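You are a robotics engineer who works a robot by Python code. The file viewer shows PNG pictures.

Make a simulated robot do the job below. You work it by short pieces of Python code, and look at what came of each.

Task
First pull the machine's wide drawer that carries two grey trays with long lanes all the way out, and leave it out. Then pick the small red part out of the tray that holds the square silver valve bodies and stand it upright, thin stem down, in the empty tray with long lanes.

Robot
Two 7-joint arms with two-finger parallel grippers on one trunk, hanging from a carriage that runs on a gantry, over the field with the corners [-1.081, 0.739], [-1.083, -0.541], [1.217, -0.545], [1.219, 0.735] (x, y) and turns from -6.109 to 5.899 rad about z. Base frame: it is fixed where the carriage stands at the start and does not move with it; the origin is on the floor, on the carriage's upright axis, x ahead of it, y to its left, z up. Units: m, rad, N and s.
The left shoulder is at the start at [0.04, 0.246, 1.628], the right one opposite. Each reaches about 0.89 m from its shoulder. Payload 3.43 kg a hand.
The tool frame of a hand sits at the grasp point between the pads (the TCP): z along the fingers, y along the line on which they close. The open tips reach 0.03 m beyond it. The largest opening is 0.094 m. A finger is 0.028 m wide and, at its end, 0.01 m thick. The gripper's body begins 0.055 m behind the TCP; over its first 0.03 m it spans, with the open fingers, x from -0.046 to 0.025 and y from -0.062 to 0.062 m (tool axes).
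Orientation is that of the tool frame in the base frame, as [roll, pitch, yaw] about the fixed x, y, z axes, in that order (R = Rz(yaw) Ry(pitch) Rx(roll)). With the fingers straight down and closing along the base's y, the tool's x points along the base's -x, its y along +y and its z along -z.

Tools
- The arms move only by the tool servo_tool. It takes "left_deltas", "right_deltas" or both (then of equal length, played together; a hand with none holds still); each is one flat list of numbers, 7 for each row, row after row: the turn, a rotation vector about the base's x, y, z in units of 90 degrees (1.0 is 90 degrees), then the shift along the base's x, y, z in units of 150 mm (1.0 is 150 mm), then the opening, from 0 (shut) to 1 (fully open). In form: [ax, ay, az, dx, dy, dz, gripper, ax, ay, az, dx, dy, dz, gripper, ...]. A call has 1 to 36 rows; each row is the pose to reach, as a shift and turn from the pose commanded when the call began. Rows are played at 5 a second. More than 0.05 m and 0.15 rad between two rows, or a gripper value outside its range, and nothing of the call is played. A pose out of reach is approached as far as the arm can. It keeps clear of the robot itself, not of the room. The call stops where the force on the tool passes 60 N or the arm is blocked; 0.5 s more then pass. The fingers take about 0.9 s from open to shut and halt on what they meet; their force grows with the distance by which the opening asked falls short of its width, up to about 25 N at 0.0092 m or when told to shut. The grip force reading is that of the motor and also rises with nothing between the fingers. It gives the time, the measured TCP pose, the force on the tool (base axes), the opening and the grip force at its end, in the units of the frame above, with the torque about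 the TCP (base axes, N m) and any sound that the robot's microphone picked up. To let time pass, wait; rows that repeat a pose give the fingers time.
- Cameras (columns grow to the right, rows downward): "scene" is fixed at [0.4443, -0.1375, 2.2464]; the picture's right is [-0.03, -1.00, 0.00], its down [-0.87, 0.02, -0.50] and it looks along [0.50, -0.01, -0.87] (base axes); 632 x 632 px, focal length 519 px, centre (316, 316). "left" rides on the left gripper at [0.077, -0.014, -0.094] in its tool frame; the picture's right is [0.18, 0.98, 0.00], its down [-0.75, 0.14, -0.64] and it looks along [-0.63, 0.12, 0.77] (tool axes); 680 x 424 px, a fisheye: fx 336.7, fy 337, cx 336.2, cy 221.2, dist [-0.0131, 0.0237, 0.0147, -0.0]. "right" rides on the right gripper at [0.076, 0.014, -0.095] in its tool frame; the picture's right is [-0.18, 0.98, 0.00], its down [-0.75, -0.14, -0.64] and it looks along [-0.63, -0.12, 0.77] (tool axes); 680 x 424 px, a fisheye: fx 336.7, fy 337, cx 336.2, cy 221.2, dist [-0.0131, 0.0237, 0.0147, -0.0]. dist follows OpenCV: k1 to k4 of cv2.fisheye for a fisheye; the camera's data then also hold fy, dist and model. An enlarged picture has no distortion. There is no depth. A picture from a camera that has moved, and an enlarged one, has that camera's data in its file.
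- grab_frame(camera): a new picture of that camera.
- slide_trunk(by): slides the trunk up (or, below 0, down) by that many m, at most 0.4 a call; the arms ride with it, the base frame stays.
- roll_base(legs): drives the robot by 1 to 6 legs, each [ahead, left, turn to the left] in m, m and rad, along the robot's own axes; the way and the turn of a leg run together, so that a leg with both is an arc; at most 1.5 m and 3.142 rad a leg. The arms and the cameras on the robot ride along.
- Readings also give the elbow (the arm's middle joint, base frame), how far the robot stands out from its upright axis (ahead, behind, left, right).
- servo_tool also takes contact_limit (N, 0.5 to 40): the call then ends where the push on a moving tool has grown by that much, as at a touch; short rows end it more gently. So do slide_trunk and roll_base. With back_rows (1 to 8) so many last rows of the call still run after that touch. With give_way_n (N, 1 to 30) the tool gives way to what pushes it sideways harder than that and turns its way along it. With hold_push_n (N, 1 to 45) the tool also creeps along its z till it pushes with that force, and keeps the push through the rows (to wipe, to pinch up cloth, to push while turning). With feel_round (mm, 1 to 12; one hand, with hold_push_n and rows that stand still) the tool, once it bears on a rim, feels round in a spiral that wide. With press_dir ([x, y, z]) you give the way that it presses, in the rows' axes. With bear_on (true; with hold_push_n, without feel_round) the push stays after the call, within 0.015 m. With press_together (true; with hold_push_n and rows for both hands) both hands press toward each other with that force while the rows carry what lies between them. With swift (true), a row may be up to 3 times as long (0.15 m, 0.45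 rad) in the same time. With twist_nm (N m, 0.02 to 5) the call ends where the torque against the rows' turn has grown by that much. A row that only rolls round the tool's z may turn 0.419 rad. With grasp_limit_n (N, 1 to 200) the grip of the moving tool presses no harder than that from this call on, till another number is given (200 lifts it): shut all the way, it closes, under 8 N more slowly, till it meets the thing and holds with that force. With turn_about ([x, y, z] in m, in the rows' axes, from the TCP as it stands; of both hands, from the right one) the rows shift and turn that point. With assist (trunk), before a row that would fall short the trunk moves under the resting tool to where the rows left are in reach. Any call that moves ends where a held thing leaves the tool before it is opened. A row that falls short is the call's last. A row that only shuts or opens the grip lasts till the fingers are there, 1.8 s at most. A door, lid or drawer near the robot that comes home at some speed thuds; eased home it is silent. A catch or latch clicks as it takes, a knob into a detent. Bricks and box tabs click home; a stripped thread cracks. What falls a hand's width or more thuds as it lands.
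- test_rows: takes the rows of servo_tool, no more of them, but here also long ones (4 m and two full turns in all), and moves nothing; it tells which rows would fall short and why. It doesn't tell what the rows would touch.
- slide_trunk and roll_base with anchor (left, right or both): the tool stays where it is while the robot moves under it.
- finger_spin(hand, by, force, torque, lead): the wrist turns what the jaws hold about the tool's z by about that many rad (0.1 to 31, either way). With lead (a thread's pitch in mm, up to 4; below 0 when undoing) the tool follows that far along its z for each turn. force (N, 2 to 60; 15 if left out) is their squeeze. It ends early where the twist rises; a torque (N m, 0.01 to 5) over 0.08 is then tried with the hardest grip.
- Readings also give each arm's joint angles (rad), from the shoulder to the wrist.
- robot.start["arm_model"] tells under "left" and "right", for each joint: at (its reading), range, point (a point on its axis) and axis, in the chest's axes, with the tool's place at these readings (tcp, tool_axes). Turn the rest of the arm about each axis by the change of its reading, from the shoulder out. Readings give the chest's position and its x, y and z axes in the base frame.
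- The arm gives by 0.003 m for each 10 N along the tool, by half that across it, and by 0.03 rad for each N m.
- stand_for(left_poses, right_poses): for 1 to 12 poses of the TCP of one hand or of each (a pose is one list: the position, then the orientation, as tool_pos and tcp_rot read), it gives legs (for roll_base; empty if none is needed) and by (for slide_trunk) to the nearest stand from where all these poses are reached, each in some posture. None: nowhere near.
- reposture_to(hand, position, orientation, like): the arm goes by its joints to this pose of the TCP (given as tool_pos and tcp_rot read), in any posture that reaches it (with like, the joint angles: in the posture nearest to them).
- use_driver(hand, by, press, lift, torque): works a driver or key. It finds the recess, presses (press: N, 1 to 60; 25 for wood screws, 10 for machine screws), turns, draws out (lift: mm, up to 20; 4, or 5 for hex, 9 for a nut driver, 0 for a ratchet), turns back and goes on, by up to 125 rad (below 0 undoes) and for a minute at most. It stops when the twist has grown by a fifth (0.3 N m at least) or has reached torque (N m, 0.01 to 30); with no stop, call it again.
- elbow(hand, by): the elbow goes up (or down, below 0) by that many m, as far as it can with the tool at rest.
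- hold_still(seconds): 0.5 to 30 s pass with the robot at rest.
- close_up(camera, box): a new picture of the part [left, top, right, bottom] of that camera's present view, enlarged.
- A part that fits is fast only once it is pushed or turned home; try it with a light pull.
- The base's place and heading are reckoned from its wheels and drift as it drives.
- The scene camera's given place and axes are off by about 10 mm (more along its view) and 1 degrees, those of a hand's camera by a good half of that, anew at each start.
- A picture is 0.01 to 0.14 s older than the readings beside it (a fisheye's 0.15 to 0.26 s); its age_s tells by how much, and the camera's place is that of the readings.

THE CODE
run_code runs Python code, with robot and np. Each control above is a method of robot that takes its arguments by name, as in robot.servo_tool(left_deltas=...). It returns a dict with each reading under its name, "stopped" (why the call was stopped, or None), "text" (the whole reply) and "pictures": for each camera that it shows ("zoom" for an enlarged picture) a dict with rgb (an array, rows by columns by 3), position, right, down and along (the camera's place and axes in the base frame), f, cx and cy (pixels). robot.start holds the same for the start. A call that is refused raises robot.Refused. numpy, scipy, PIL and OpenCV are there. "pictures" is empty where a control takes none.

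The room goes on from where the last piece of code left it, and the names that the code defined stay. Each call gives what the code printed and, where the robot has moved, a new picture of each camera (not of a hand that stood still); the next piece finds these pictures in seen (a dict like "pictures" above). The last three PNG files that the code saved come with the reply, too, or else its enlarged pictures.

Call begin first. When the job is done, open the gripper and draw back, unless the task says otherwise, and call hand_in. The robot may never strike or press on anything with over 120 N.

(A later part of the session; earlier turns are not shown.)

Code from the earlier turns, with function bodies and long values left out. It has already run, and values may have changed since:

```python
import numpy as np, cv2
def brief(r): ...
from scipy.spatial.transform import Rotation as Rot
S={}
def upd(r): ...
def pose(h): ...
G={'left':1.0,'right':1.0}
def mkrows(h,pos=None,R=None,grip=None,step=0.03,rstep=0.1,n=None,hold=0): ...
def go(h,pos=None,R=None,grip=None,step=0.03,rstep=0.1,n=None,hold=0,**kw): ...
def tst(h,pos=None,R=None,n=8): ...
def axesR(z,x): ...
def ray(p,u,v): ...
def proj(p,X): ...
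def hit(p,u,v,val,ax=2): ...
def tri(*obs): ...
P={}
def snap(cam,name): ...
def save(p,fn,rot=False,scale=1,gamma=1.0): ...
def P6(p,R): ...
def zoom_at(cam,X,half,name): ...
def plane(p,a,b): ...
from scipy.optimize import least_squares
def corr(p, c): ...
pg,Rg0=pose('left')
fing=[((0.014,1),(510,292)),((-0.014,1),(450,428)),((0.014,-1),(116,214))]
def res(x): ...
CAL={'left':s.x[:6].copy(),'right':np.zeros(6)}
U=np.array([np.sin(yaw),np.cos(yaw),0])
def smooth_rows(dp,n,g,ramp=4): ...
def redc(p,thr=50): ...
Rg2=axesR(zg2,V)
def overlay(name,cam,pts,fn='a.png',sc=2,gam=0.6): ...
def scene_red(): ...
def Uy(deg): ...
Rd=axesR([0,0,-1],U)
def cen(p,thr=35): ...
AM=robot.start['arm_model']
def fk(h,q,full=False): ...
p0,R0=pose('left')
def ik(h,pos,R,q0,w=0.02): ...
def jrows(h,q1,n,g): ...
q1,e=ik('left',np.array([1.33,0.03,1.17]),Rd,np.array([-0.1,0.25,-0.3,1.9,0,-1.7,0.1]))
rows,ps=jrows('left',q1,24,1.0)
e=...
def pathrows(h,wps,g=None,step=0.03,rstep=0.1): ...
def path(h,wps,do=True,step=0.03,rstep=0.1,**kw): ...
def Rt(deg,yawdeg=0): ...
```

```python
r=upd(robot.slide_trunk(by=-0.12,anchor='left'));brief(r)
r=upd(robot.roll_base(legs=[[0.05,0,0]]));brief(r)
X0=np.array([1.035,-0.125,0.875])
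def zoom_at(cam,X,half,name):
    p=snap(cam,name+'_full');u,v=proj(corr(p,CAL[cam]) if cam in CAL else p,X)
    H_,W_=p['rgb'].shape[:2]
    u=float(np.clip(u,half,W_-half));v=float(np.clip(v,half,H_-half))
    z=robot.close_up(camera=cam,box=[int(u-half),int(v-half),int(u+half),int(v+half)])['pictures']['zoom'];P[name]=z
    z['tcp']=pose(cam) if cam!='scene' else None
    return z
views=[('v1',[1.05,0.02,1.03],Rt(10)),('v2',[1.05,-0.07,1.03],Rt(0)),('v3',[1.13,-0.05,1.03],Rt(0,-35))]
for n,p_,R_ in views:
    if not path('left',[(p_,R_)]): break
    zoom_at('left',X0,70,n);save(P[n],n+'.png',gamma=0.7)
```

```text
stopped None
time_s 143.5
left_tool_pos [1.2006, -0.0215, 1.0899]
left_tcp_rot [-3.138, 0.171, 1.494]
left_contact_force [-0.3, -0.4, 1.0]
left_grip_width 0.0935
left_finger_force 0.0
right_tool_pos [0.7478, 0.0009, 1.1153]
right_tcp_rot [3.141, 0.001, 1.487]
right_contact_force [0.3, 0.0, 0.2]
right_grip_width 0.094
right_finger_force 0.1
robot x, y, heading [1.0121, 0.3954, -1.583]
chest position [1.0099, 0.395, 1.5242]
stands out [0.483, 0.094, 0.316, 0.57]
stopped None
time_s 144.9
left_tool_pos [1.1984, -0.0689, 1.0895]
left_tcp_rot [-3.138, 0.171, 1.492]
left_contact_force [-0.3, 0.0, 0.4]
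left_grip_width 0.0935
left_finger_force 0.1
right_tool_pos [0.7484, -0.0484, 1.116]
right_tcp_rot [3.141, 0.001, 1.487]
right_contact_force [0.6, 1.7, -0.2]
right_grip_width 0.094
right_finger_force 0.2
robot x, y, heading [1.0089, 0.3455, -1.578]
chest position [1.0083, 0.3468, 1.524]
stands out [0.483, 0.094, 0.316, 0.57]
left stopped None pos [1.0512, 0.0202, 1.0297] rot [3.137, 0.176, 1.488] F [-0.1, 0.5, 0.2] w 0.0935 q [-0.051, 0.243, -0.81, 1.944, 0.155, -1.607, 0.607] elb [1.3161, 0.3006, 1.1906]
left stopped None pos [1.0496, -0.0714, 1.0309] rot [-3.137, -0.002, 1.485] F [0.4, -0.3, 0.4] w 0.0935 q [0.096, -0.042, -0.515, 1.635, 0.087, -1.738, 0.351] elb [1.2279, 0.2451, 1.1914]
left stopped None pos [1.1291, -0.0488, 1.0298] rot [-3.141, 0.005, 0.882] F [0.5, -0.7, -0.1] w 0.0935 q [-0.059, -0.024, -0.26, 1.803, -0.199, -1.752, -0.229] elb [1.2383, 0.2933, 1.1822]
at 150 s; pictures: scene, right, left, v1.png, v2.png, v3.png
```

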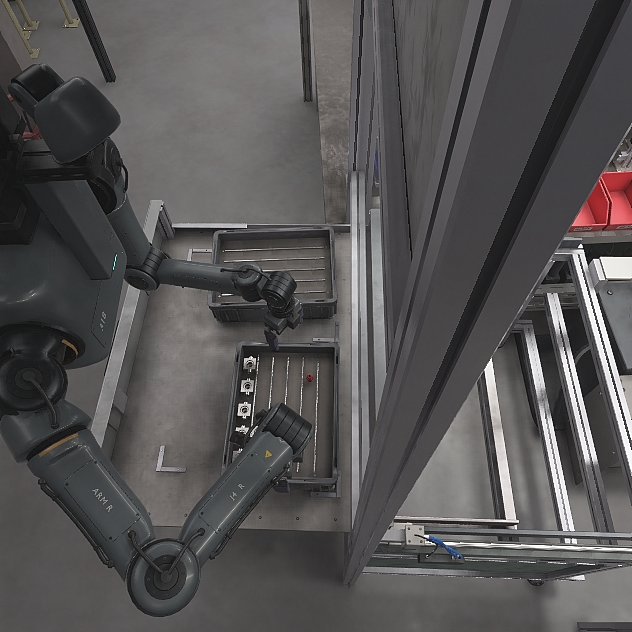

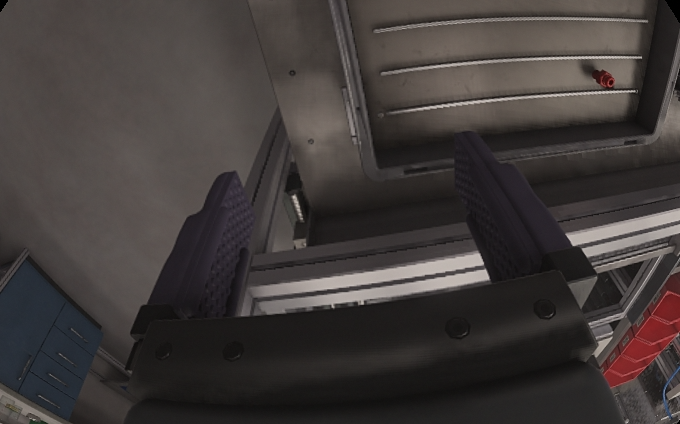

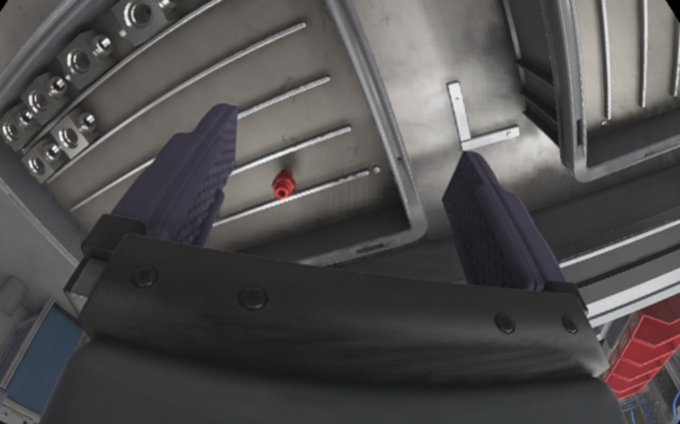

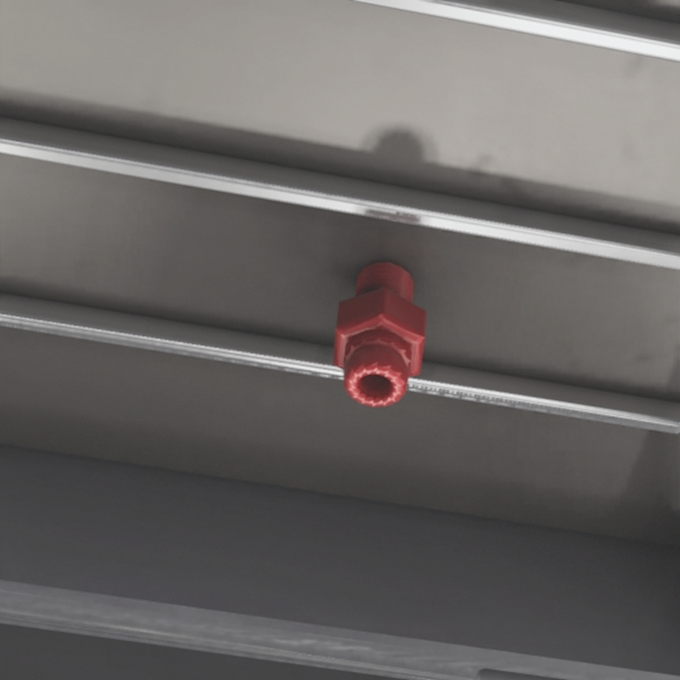

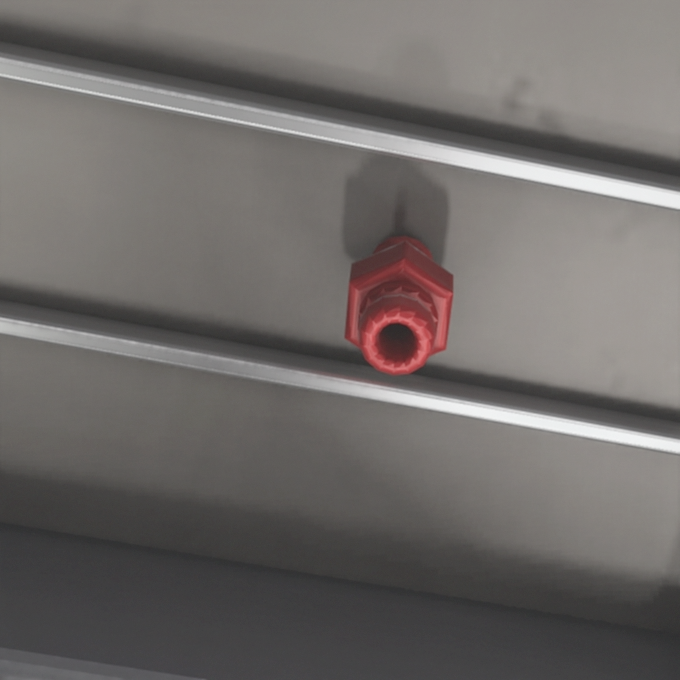

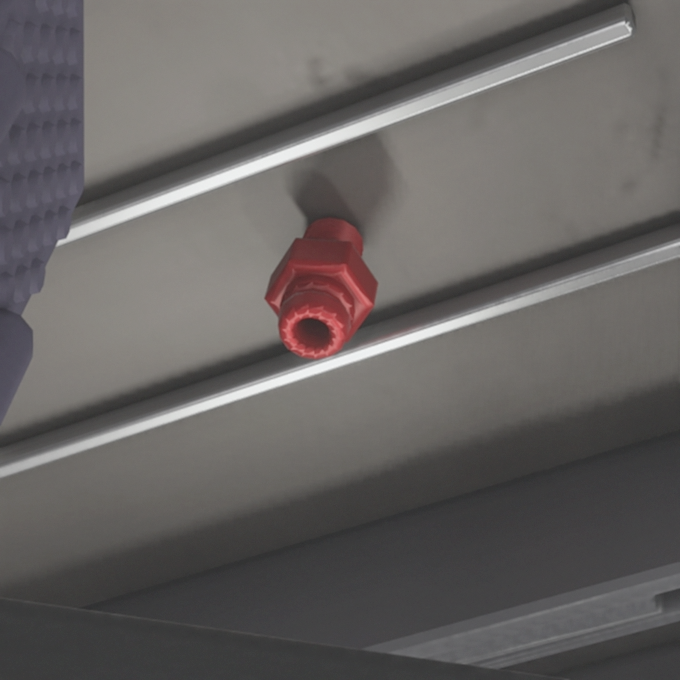

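```python
L=lambda n: corr(P[n],CAL['left'])
top,e=tri((L('v1'),376,385),(L('v2'),396,343),(L('v3'),314,333));print('top',top,e)
print('speck',tri((L('v1'),484,160),(L('v2'),521,86),(L('v3'),317,70)))
def width(p,a,b,X):
    o,d1=ray(p,*a);_,d2=ray(p,*b);return np.linalg.norm(X-o)*np.arccos(d1@d2)
for zf in (0.845,0.85,0.855):
    print(zf,hit(L('v1'),386,263,zf),hit(L('v2'),406,236,zf),hit(L('v3'),335,218,zf))
print('top dia',width(L('v1'),(344,382),(408,388),top),width(L('v2'),(361,340),(432,346),top))
b=top-[0,0,0.035]
print('stem dia',width(L('v1'),(357,280),(414,285),b),width(L('v3'),(305,232),(363,244),b))
m=top-[0,0,0.017]
print('hex af',width(L('v1'),(336,330),(425,338),m),width(L('v2'),(348,305),(451,315),m))
for n in ('v1_full','v2_full'): save(P[n],n+'.png',scale=2,gamma=0.8)
save(P['v3_full'],'v3f.png',scale=2,gamma=0.8)
```

```text
top [ 1.0419 -0.1057  0.9011] [0.0016, 0.0012, 0.0024]
speck (array([ 1.0585, -0.0738,  0.8696]), [0.0022, 0.0004, 0.0022])
0.845 [ 1.0407 -0.1248  0.845 ] [ 1.0429 -0.1114  0.845 ] [ 1.0346 -0.1101  0.845 ]
0.85 [ 1.0407 -0.1205  0.85  ] [ 1.0428 -0.1094  0.85  ] [ 1.0368 -0.1079  0.85  ]
0.855 [ 1.0406 -0.1163  0.855 ] [ 1.0427 -0.1074  0.855 ] [ 1.0391 -0.1056  0.855 ]
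top dia 0.012276851668460717 0.0115585077936013
stem dia 0.011786320111546098 0.011529202486743079
hex af 0.01771222275368334 0.017730002558106427
at 150 s; pictures: v1_full.png, v2_full.png, v3f.png
```

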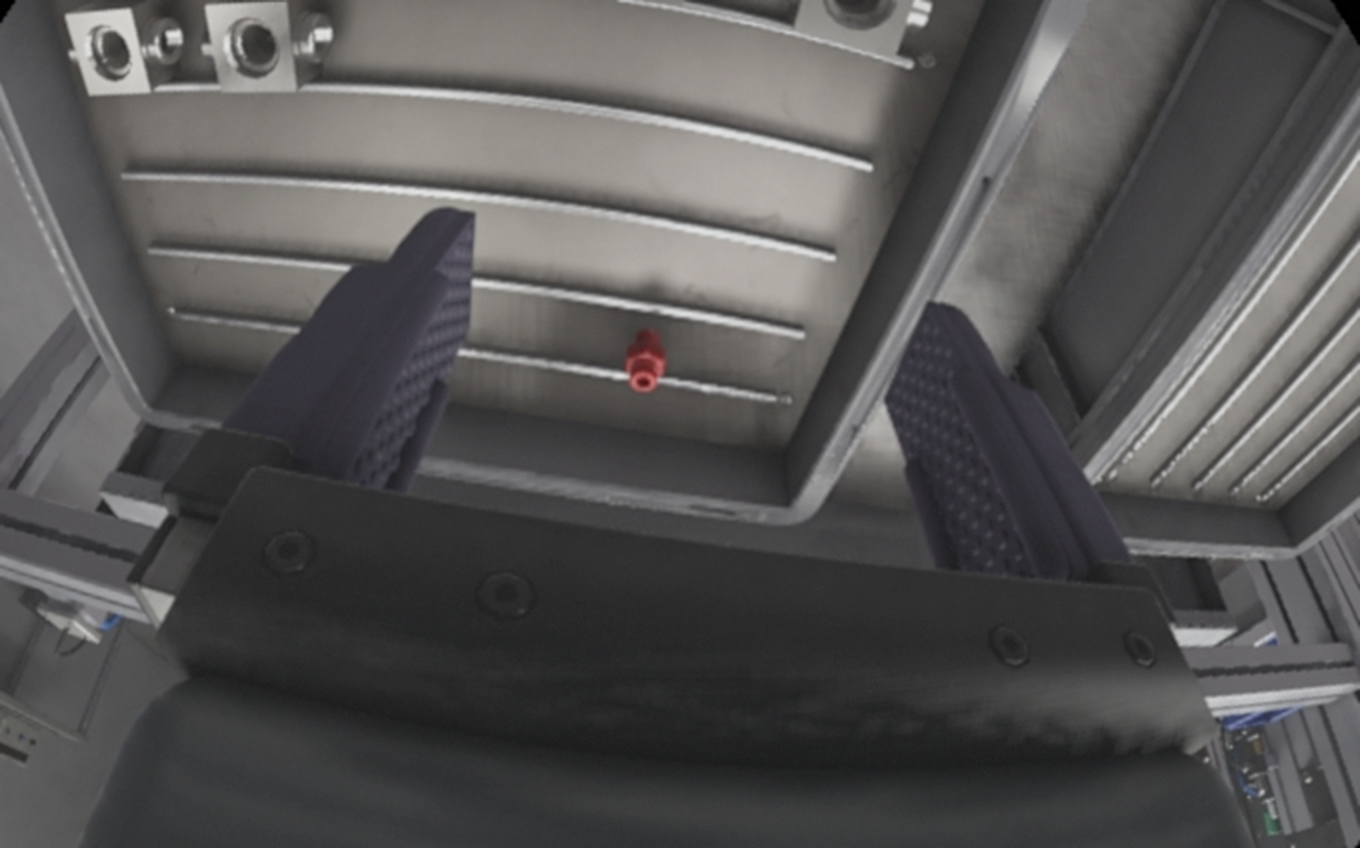

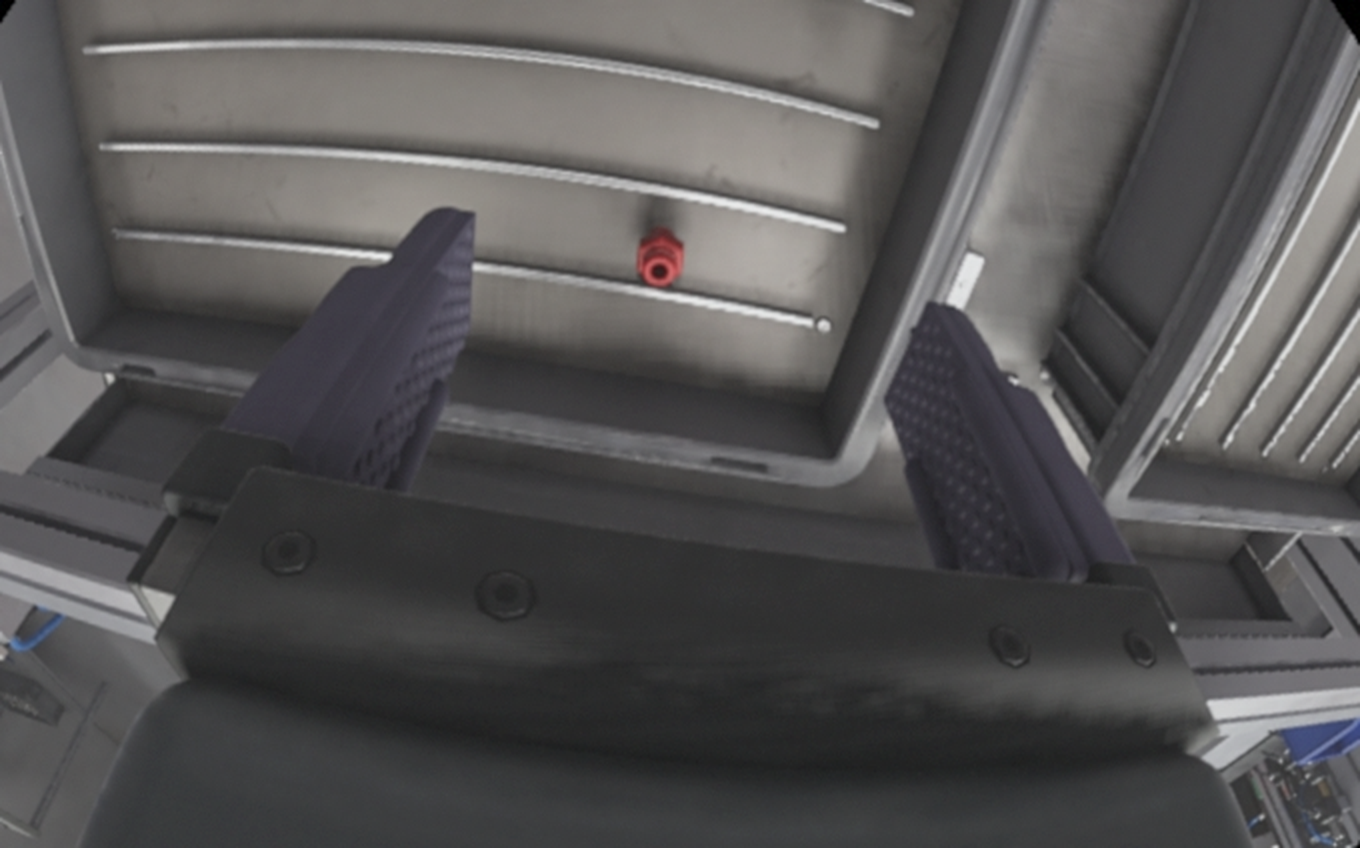

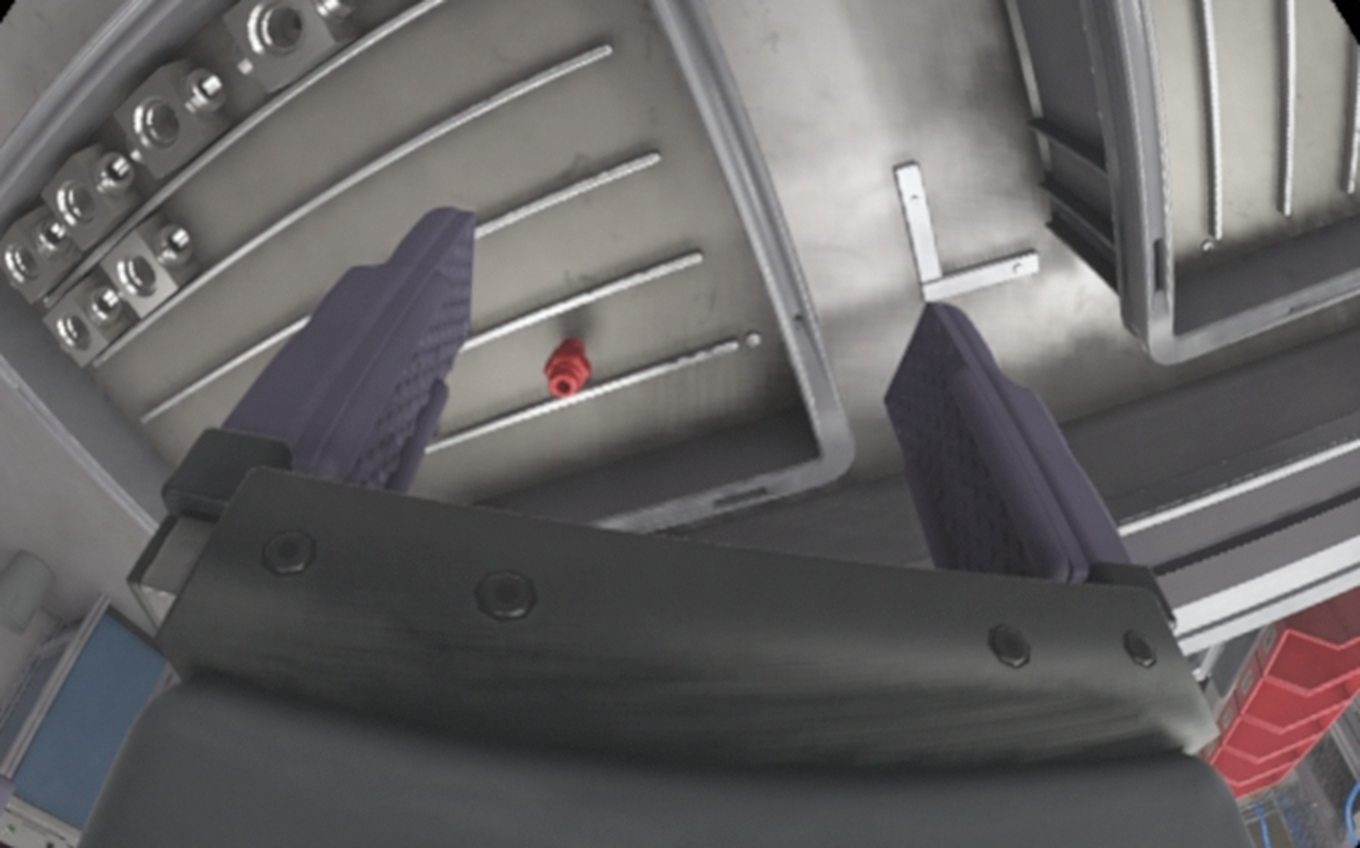

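```python
views=[('v4',[1.02,-0.05,1.03],Rt(0,30)),('v5',[1.042,-0.085,0.985],Rt(0,0))]
for n,p_,R_ in views:
    if not path('left',[(p_,R_)]): break
    zoom_at('left',top-[0,0,0.015],70,n);save(P[n],n+'.png',gamma=0.7)
a=np.concatenate([P['v4']['rgb'],P['v5']['rgb']],1);save({'rgb':a},'a.png',gamma=0.7)
for n in ('v4_full','v5_full'): save(P[n],n+'.png',scale=2,gamma=0.8)
```

```text
left stopped None pos [1.0217, -0.0514, 1.0291] rot [3.14, -0.002, 2.007] F [0.7, -0.1, 0.0] w 0.0935 q [0.113, -0.023, -0.674, 1.63, 0.318, -1.744, 0.801] elb [1.2276, 0.2422, 1.1898]
left stopped None pos [1.0413, -0.0834, 0.9844] rot [3.136, -0.002, 1.486] F [-0.8, -0.2, -0.4] w 0.0935 q [0.134, -0.07, -0.508, 1.452, 0.054, -1.606, 0.382] elb [1.2161, 0.2334, 1.194]
at 154 s; pictures: scene, left, a.png, v4_full.png, v5_full.png
```

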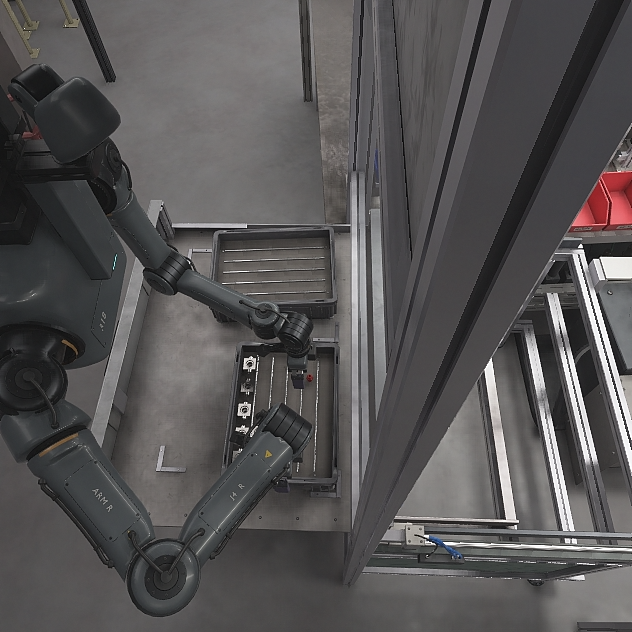

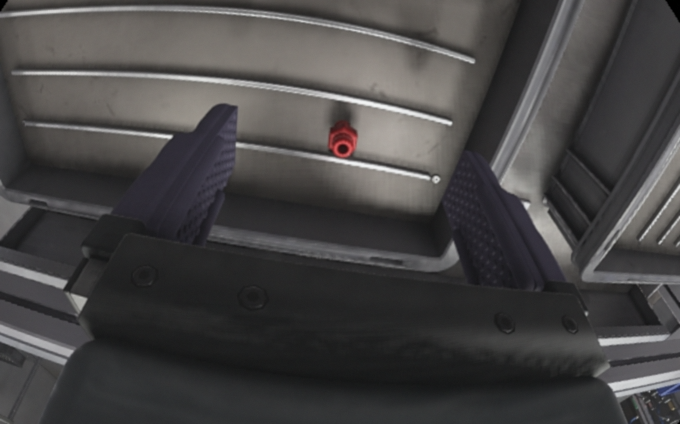

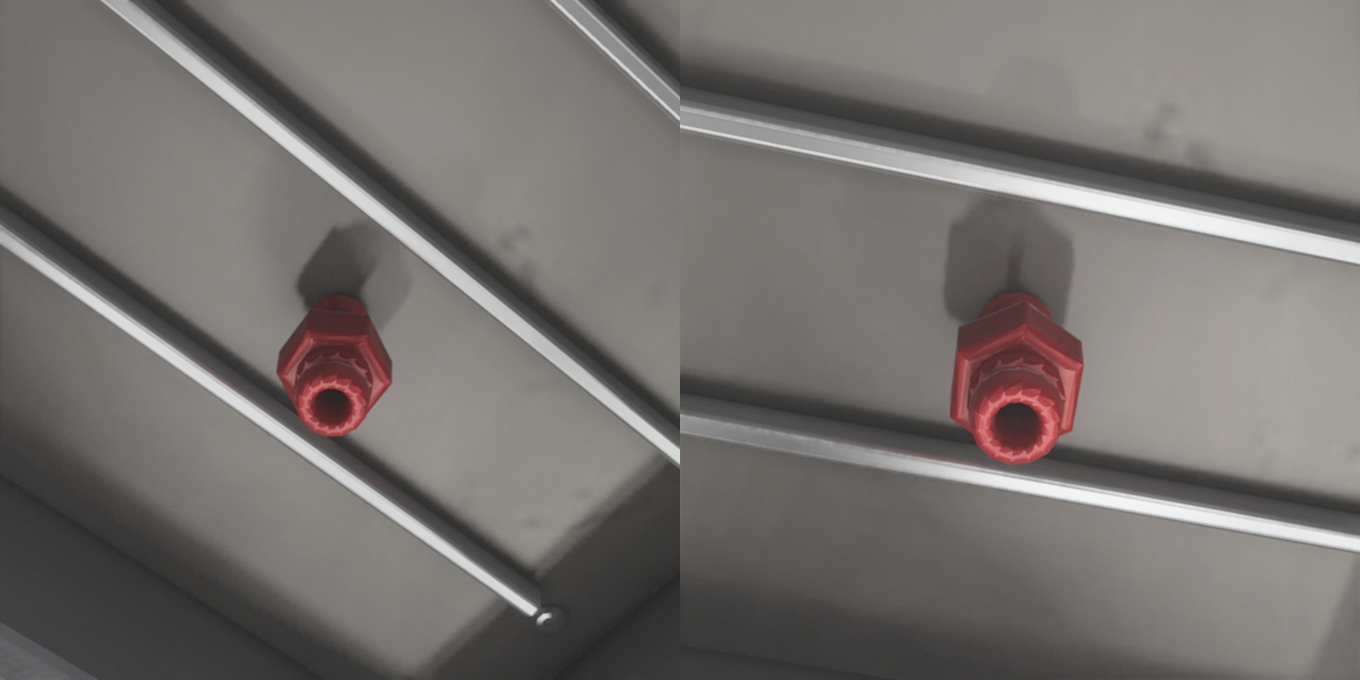

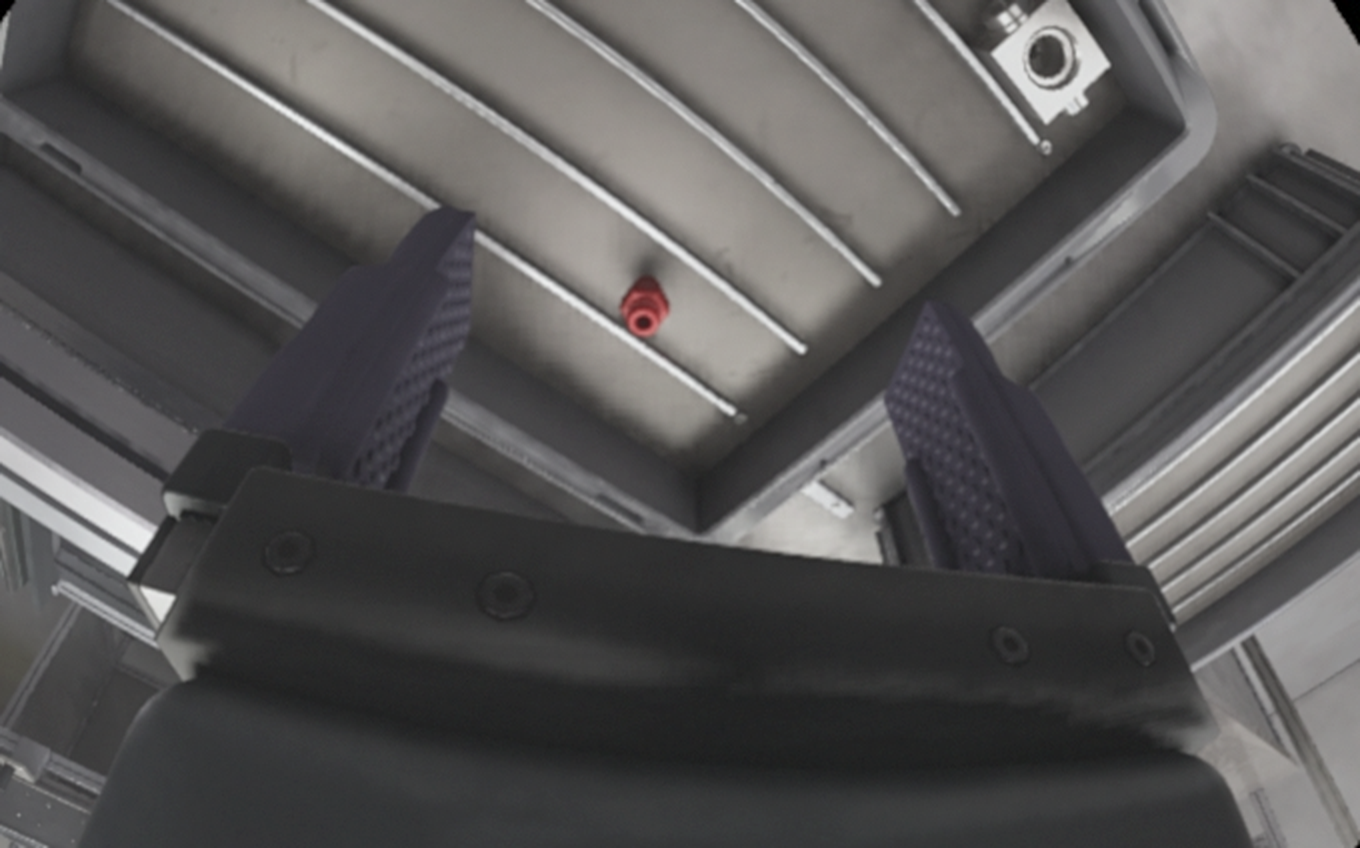

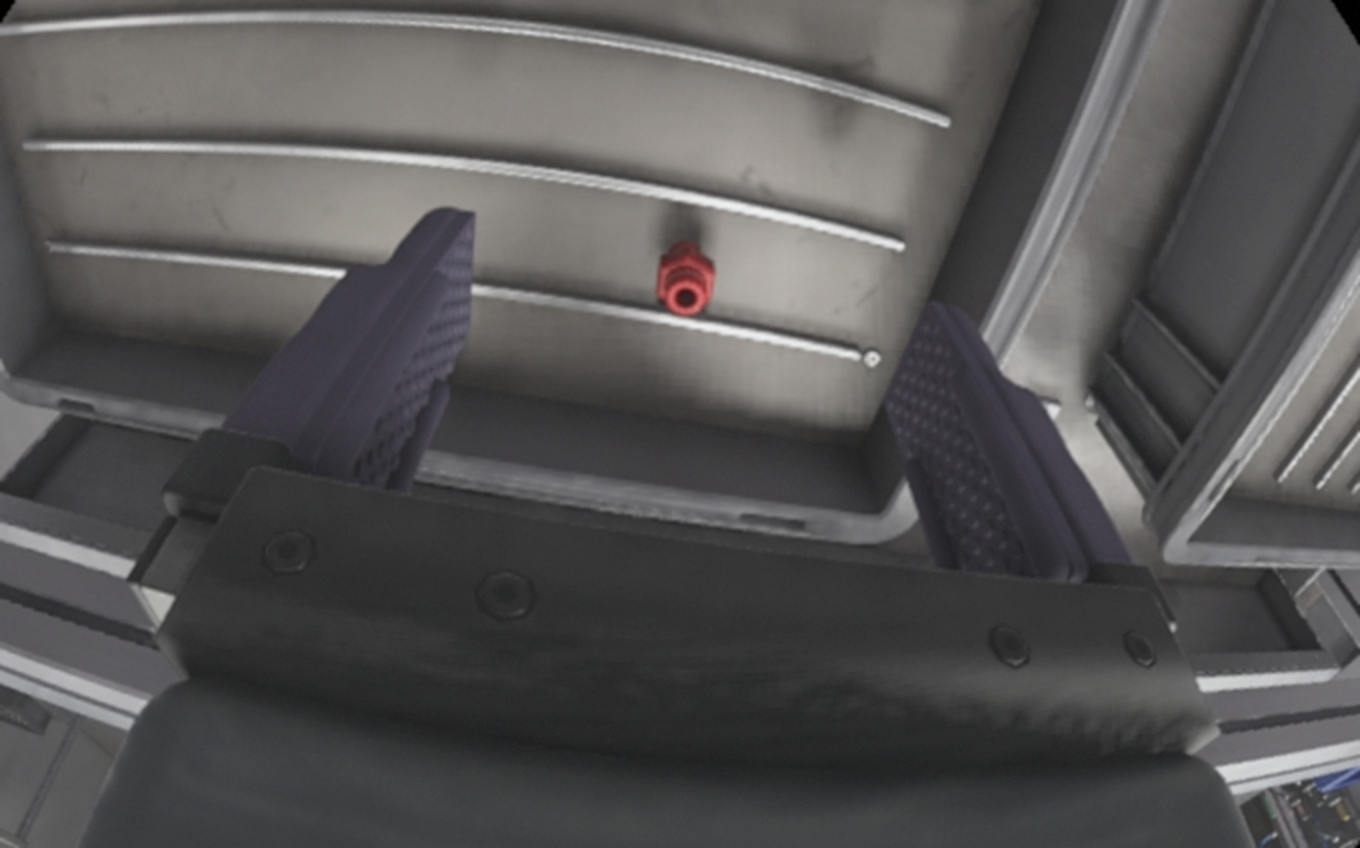

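```python
F2=lambda n,u,v:(n+'_full',(u-0.5)/2,(v-0.5)/2)
obs2={'top':[('v1',376,385),('v2',396,343),('v3',314,333),('v4',330,407),('v5',337,425)],
 'speck':[('v1',484,160),('v2',521,86),('v3',317,70),('v4',516,238),('v5',484,120)],
 'screw':[F2('v1',785,399),F2('v2',823,325),F2('v3',753,340),F2('v4',740,417),F2('v5',871,358)],
 'r4R':[F2('v1',803,333),F2('v2',844,228),F2('v3',701,257),F2('v4',804,350),F2('v5',903,246)],
 'r3R':[F2('v1',834,257),F2('v2',878,124),F2('v3',659,157),F2('v4',879,284),F2('v5',949,123)],
 'r2R':[F2('v1',872,167),F2('v2',912,12),F2('v3',609,49),F2('v4',958,213)],
 'r3L':[F2('v1',123,177),F2('v2',85,50),F2('v3',144,420)],
 'r4L':[F2('v1',150,251),F2('v2',101,147),F2('v5',25,146)],
 'slotR':[F2('v1',715,511),F2('v2',740,465),F2('v3',741,497),F2('v4',619,510),F2('v5',773,521)],
 'slotL':[F2('v2',138,371),F2('v4',61,157),F2('v5',78,406)],
 'hole':[F2('v1',987,182),F2('v4',1069,261)],
 'hole2':[F2('v3',799,318),F2('v4',822,466),F2('v1',858,426)]}
names=list(obs2);vn=['v1','v2','v3','v4','v5']
pg5,Rg5=P['v5']['tcp']
def res2(x):
    c=x[:6];out=[];d_=x[6:6+6*len(vn)].reshape(-1,6);o0=6+6*len(vn)
    for i,k in enumerate(names):
        X=x[o0+3*i:o0+3*i+3]
        for n,u,v in obs2[k]:
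            q=corr(corr(P[n],c),d_[vn.index(n[:2])]);o,d=ray(q,u,v);e=np.cross(d,X-o);out+=list(e/(0.0006 if 'full' in n or k=='speck' else 0.0003))
    out+=list((d_/np.array([.0007]*3+[.003]*3)).ravel())
    f=x[-3:]
    for (fx,sy),uv in fing:
        X=pg+Rg0.apply([fx*f[2],sy*(0.0305+f[0]),0.03+f[1]]);o,d=ray(corr(P['g0z'],c),*uv);out+=list(np.cross(d,X-o)/0.0005)
    out+=list(c[:3]/0.006)+list(c[3:]/0.012)+[f[0]/0.002,f[1]/0.002,(f[2]-1)/0.1]
    return np.array(out)
Xi=[tri(*[(L(n),u,v) for n,u,v in obs2[k]])[0] for k in names]
s2=least_squares(res2,np.r_[CAL['left'],np.zeros(6*len(vn)),np.ravel(Xi),0,0,1],loss='soft_l1')
print(s2.cost,s2.x[:6],s2.x[-3:]);print(s2.x[6:36].reshape(-1,6))
XX=dict(zip(names,s2.x[36:-3].reshape(-1,3)))
for k in names: print(k,XX[k])
```

```text
36.35999997754074 [-0.0058  0.005   0.0112 -0.0046  0.0063 -0.0154] [-0.0003 -0.0011  0.9452]
[[ 0.0003 -0.0001 -0.0016  0.0019  0.0008  0.0006]
 [ 0.      0.     -0.0009  0.0006 -0.0027  0.0018]
 [-0.0003  0.0004  0.0007 -0.0024  0.0086 -0.0298]
 [-0.0001  0.0001  0.001  -0.0011 -0.0034  0.0052]
 [ 0.0001 -0.0001  0.0003 -0.0003  0.0012 -0.0026]]
top [ 1.0433 -0.1099  0.898 ]
speck [ 1.0594 -0.0778  0.8683]
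screw [ 1.1161 -0.1387  0.8704]
r4R [ 1.1133 -0.0918  0.8737]
r3R [ 1.1168 -0.0478  0.8736]
r2R [ 1.1199 -0.0033  0.8735]
r3L [ 0.7937 -0.0214  0.881 ]
r4L [ 0.7863 -0.0667  0.8766]
slotR [ 1.0864 -0.1917  0.9059]
slotL [ 0.7953 -0.1695  0.9055]
hole [1.1481 0.0163 0.9095]
hole2 [ 1.1417 -0.116   0.906 ]
at 154 s; pictures: none, as the robot has not moved
```

```python
CAL['left']=s2.x[:6].copy()
top=XX['top']
z=zoom_at('left',top-[0,0,0.012],30,'w5');save(z,'a.png',gamma=0.7,scale=1.5)
zr=robot.close_up(camera='right',box=[580,52,630,102])['pictures']['zoom'];P['wr']=zr;save(zr,'b.png',gamma=0.6,scale=1.5)
print(S['right_tool_pos'],S['right_joint angles'])
```

```text
[0.7484, -0.0488, 1.1159] [1.079, 0.918, -1.407, 1.934, -1.454, -0.356, 2.618]
at 154 s; pictures: a.png, b.png
```

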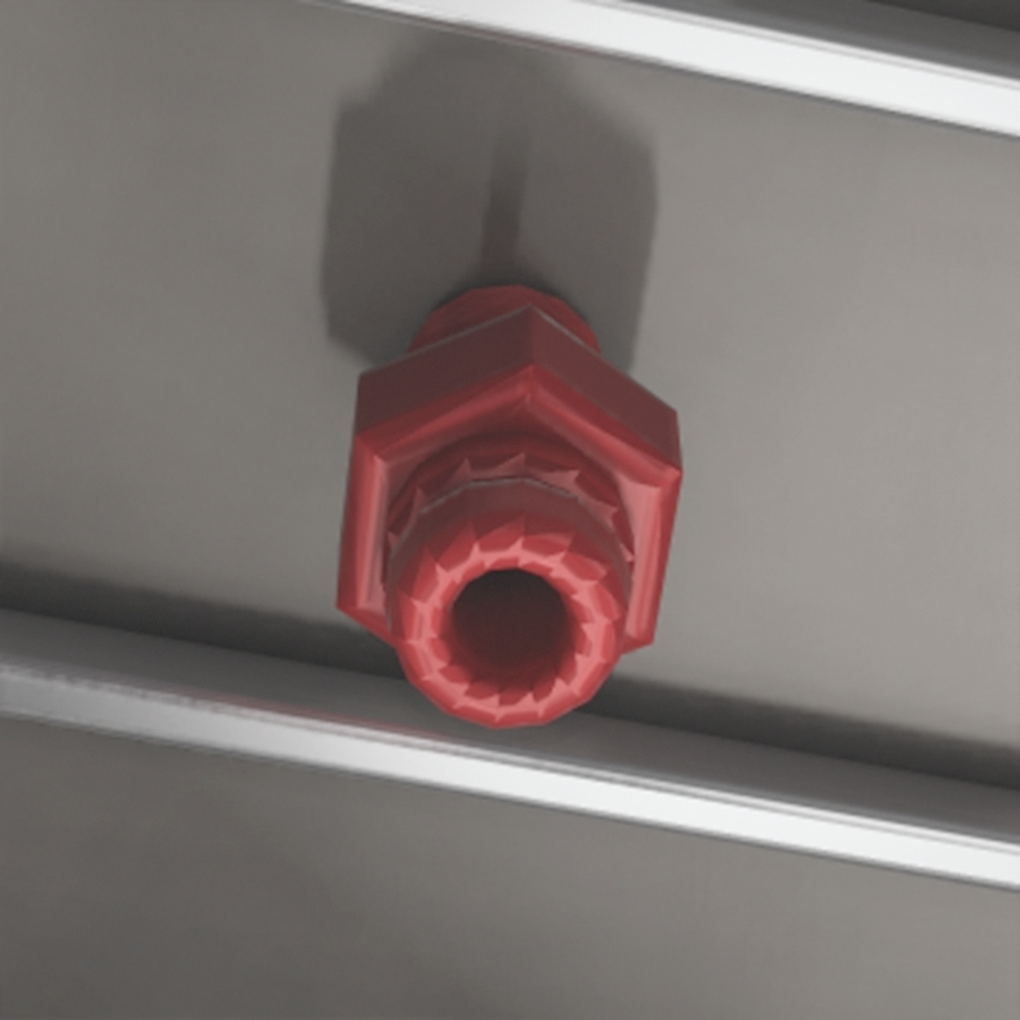

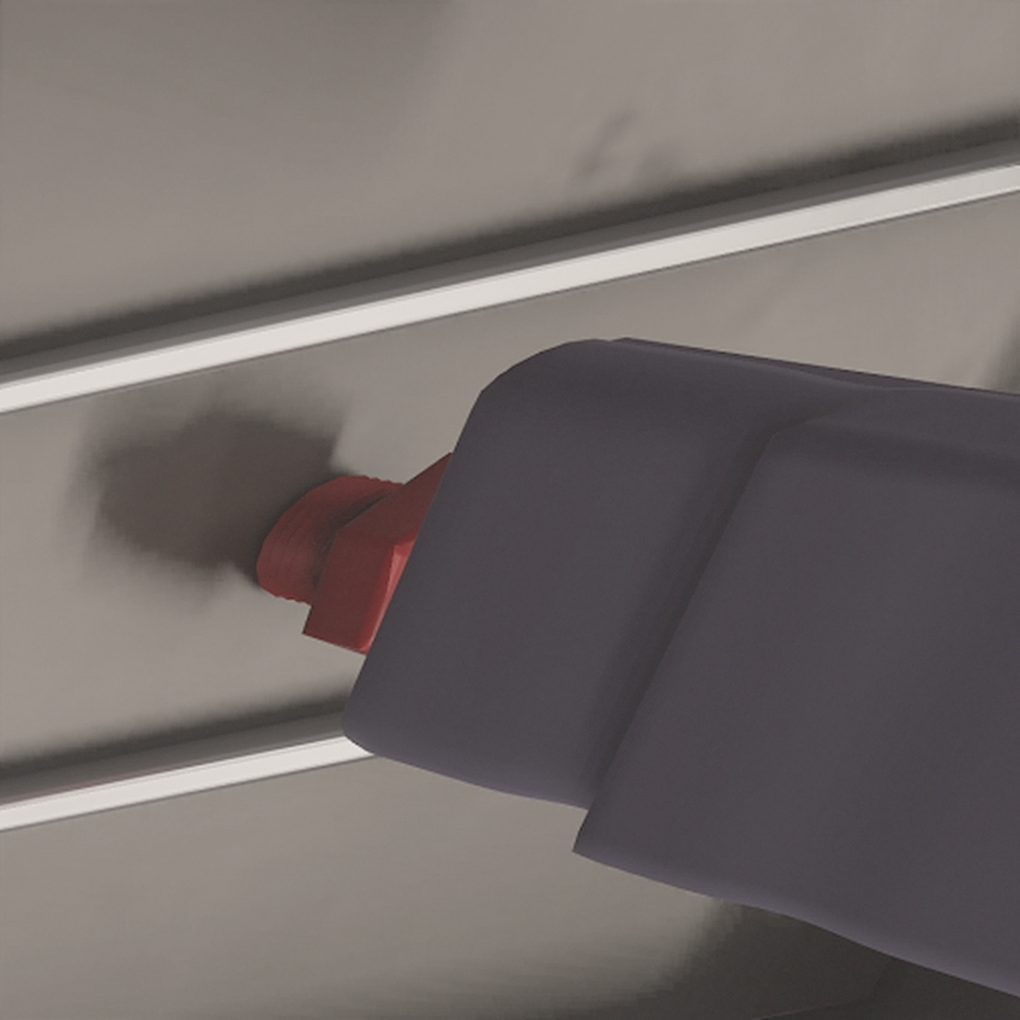

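```python
q=L('w5');k=1/1.5
c_top=hit(q,511*k,628*k,top[2]);print('top from this view',c_top)
up=[(357,432),(532,365),(682,468),(654,644),(338,607)]
def f(x):
    cx,cy,zu,zl,R,th=x;o=[]
    for (u,v),i in zip(up,[0,1,2,3,5]):
        a=th-i*np.pi/3;o+=list(proj(q,[cx+R*np.cos(a),cy+R*np.sin(a),zu])-np.array([u,v])*k)
    for (u,v),i in zip([(360,376),(531,305),(677,410)],[0,1,2]):
        a=th-i*np.pi/3;o+=list(proj(q,[cx+R*np.cos(a),cy+R*np.sin(a),zl])-np.array([u,v])*k)
    o+=[(cx-c_top[0])*1e5,(cy-c_top[1])*1e5]
    return o
s3=least_squares(f,[c_top[0],c_top[1],0.888,0.88,0.01,np.radians(150)]);print(s3.x,np.degrees(s3.x[5]),s3.cost)
print('collar dia',width(q,(386*k,590*k),(630*k,615*k),c_top-[0,0,0.004]))
for zf in (0.864,0.868,0.872): print(zf,hit(q,512*k,285*k,zf)-c_top)
```

```text
top from this view [ 1.043  -0.1098  0.898 ]
[ 1.043  -0.1098  0.8882  0.881   0.01    2.6178] 149.9907557252416 8.3375759262992
collar dia 0.012764565068242244
0.864 [ 0.0001  0.0038 -0.034 ]
0.868 [-0.0002  0.0055 -0.03  ]
0.872 [-0.0005  0.0072 -0.026 ]
at 154 s; pictures: none, as the robot has not moved
```

```python
Rp=axesR([0,0,-1],[0,1,0])
PT=np.array([1.0431,-0.1098,0.898])
go('left',[PT[0],PT[1],0.945],Rp,grip=0.40,step=0.008,hold=3)
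def tool_of(X):
    p0,R0=pose('left');return R0.inv().apply(np.array(X)-p0)
z=zoom_at('left',PT,80,'w6')
p0,R0=pose('left');w=S['left_grip_width']/2
pts=[PT]+[p0+R0.apply([x,sy*w,0.029]) for x in(-.0132,.0132) for sy in(-1,1)]
overlay('w6','left',pts,sc=1.5,gam=0.7)
print(tool_of(PT))
```

```text
left stopped None pos [1.0438, -0.111, 0.9456] rot [-3.138, 0.004, 1.574] F [1.2, 0.1, 0.2] w 0.0379 0.0
[ 0.0014 -0.0005  0.0476]
at 156 s; pictures: scene, left, a.png
```

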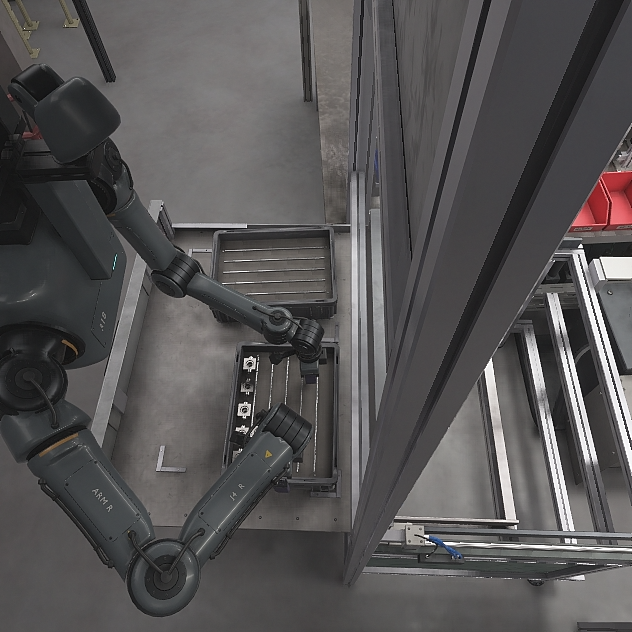

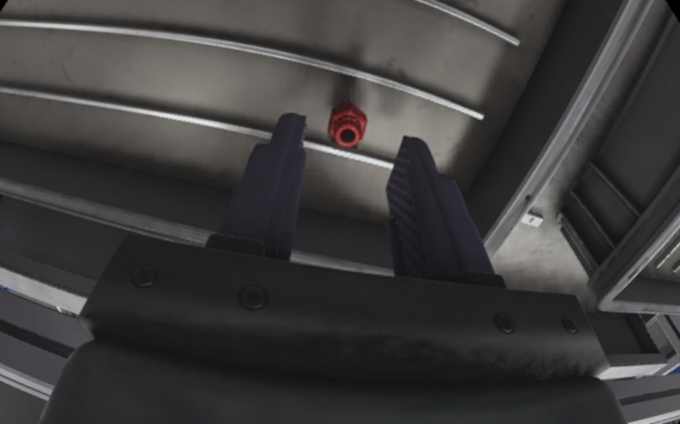

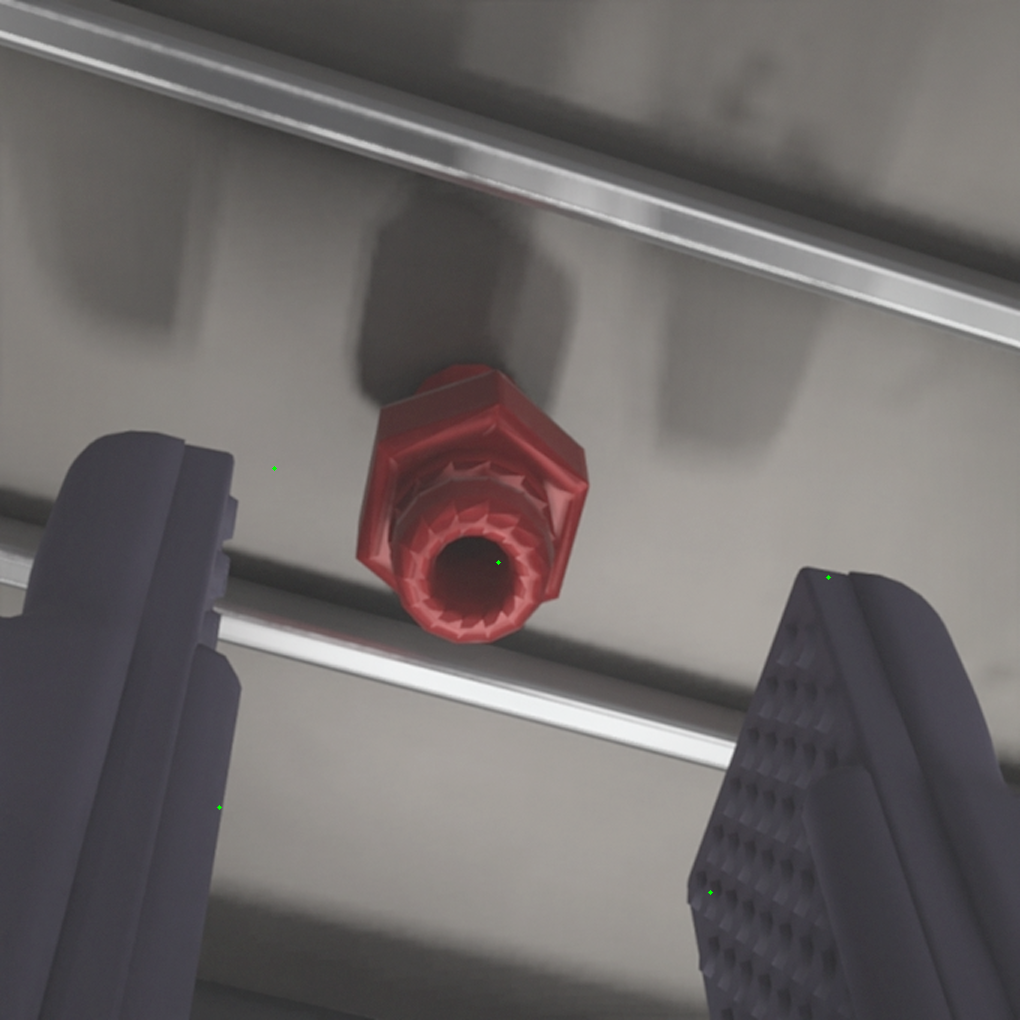

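```python
go('left',[PT[0]+0.0002,PT[1],0.909],Rp,step=0.004,contact_limit=4,hold=2)
z=zoom_at('left',PT-[0,0,0.01],90,'w7')
p0,R0=pose('left');w=S['left_grip_width']/2
pts=[PT]+[p0+R0.apply([x,sy*w,0.029]) for x in(-.0132,.0132) for sy in(-1,1)]
overlay('w7','left',pts,sc=1.5,gam=0.7)
print(tool_of(PT))
zr=robot.close_up(camera='right',box=[565,42,645,122])['pictures']['zoom'];P['wr2']=zr;save(zr,'b.png',gamma=0.6,scale=1.5)
```

```text
left stopped None pos [1.0423, -0.1095, 0.9102] rot [-3.138, 0.004, 1.574] F [-0.5, 0.0, 0.0] w 0.0379 0.0
[-0.0003  0.0008  0.0122]
at 159 s; pictures: scene, left, a.png, b.png
```

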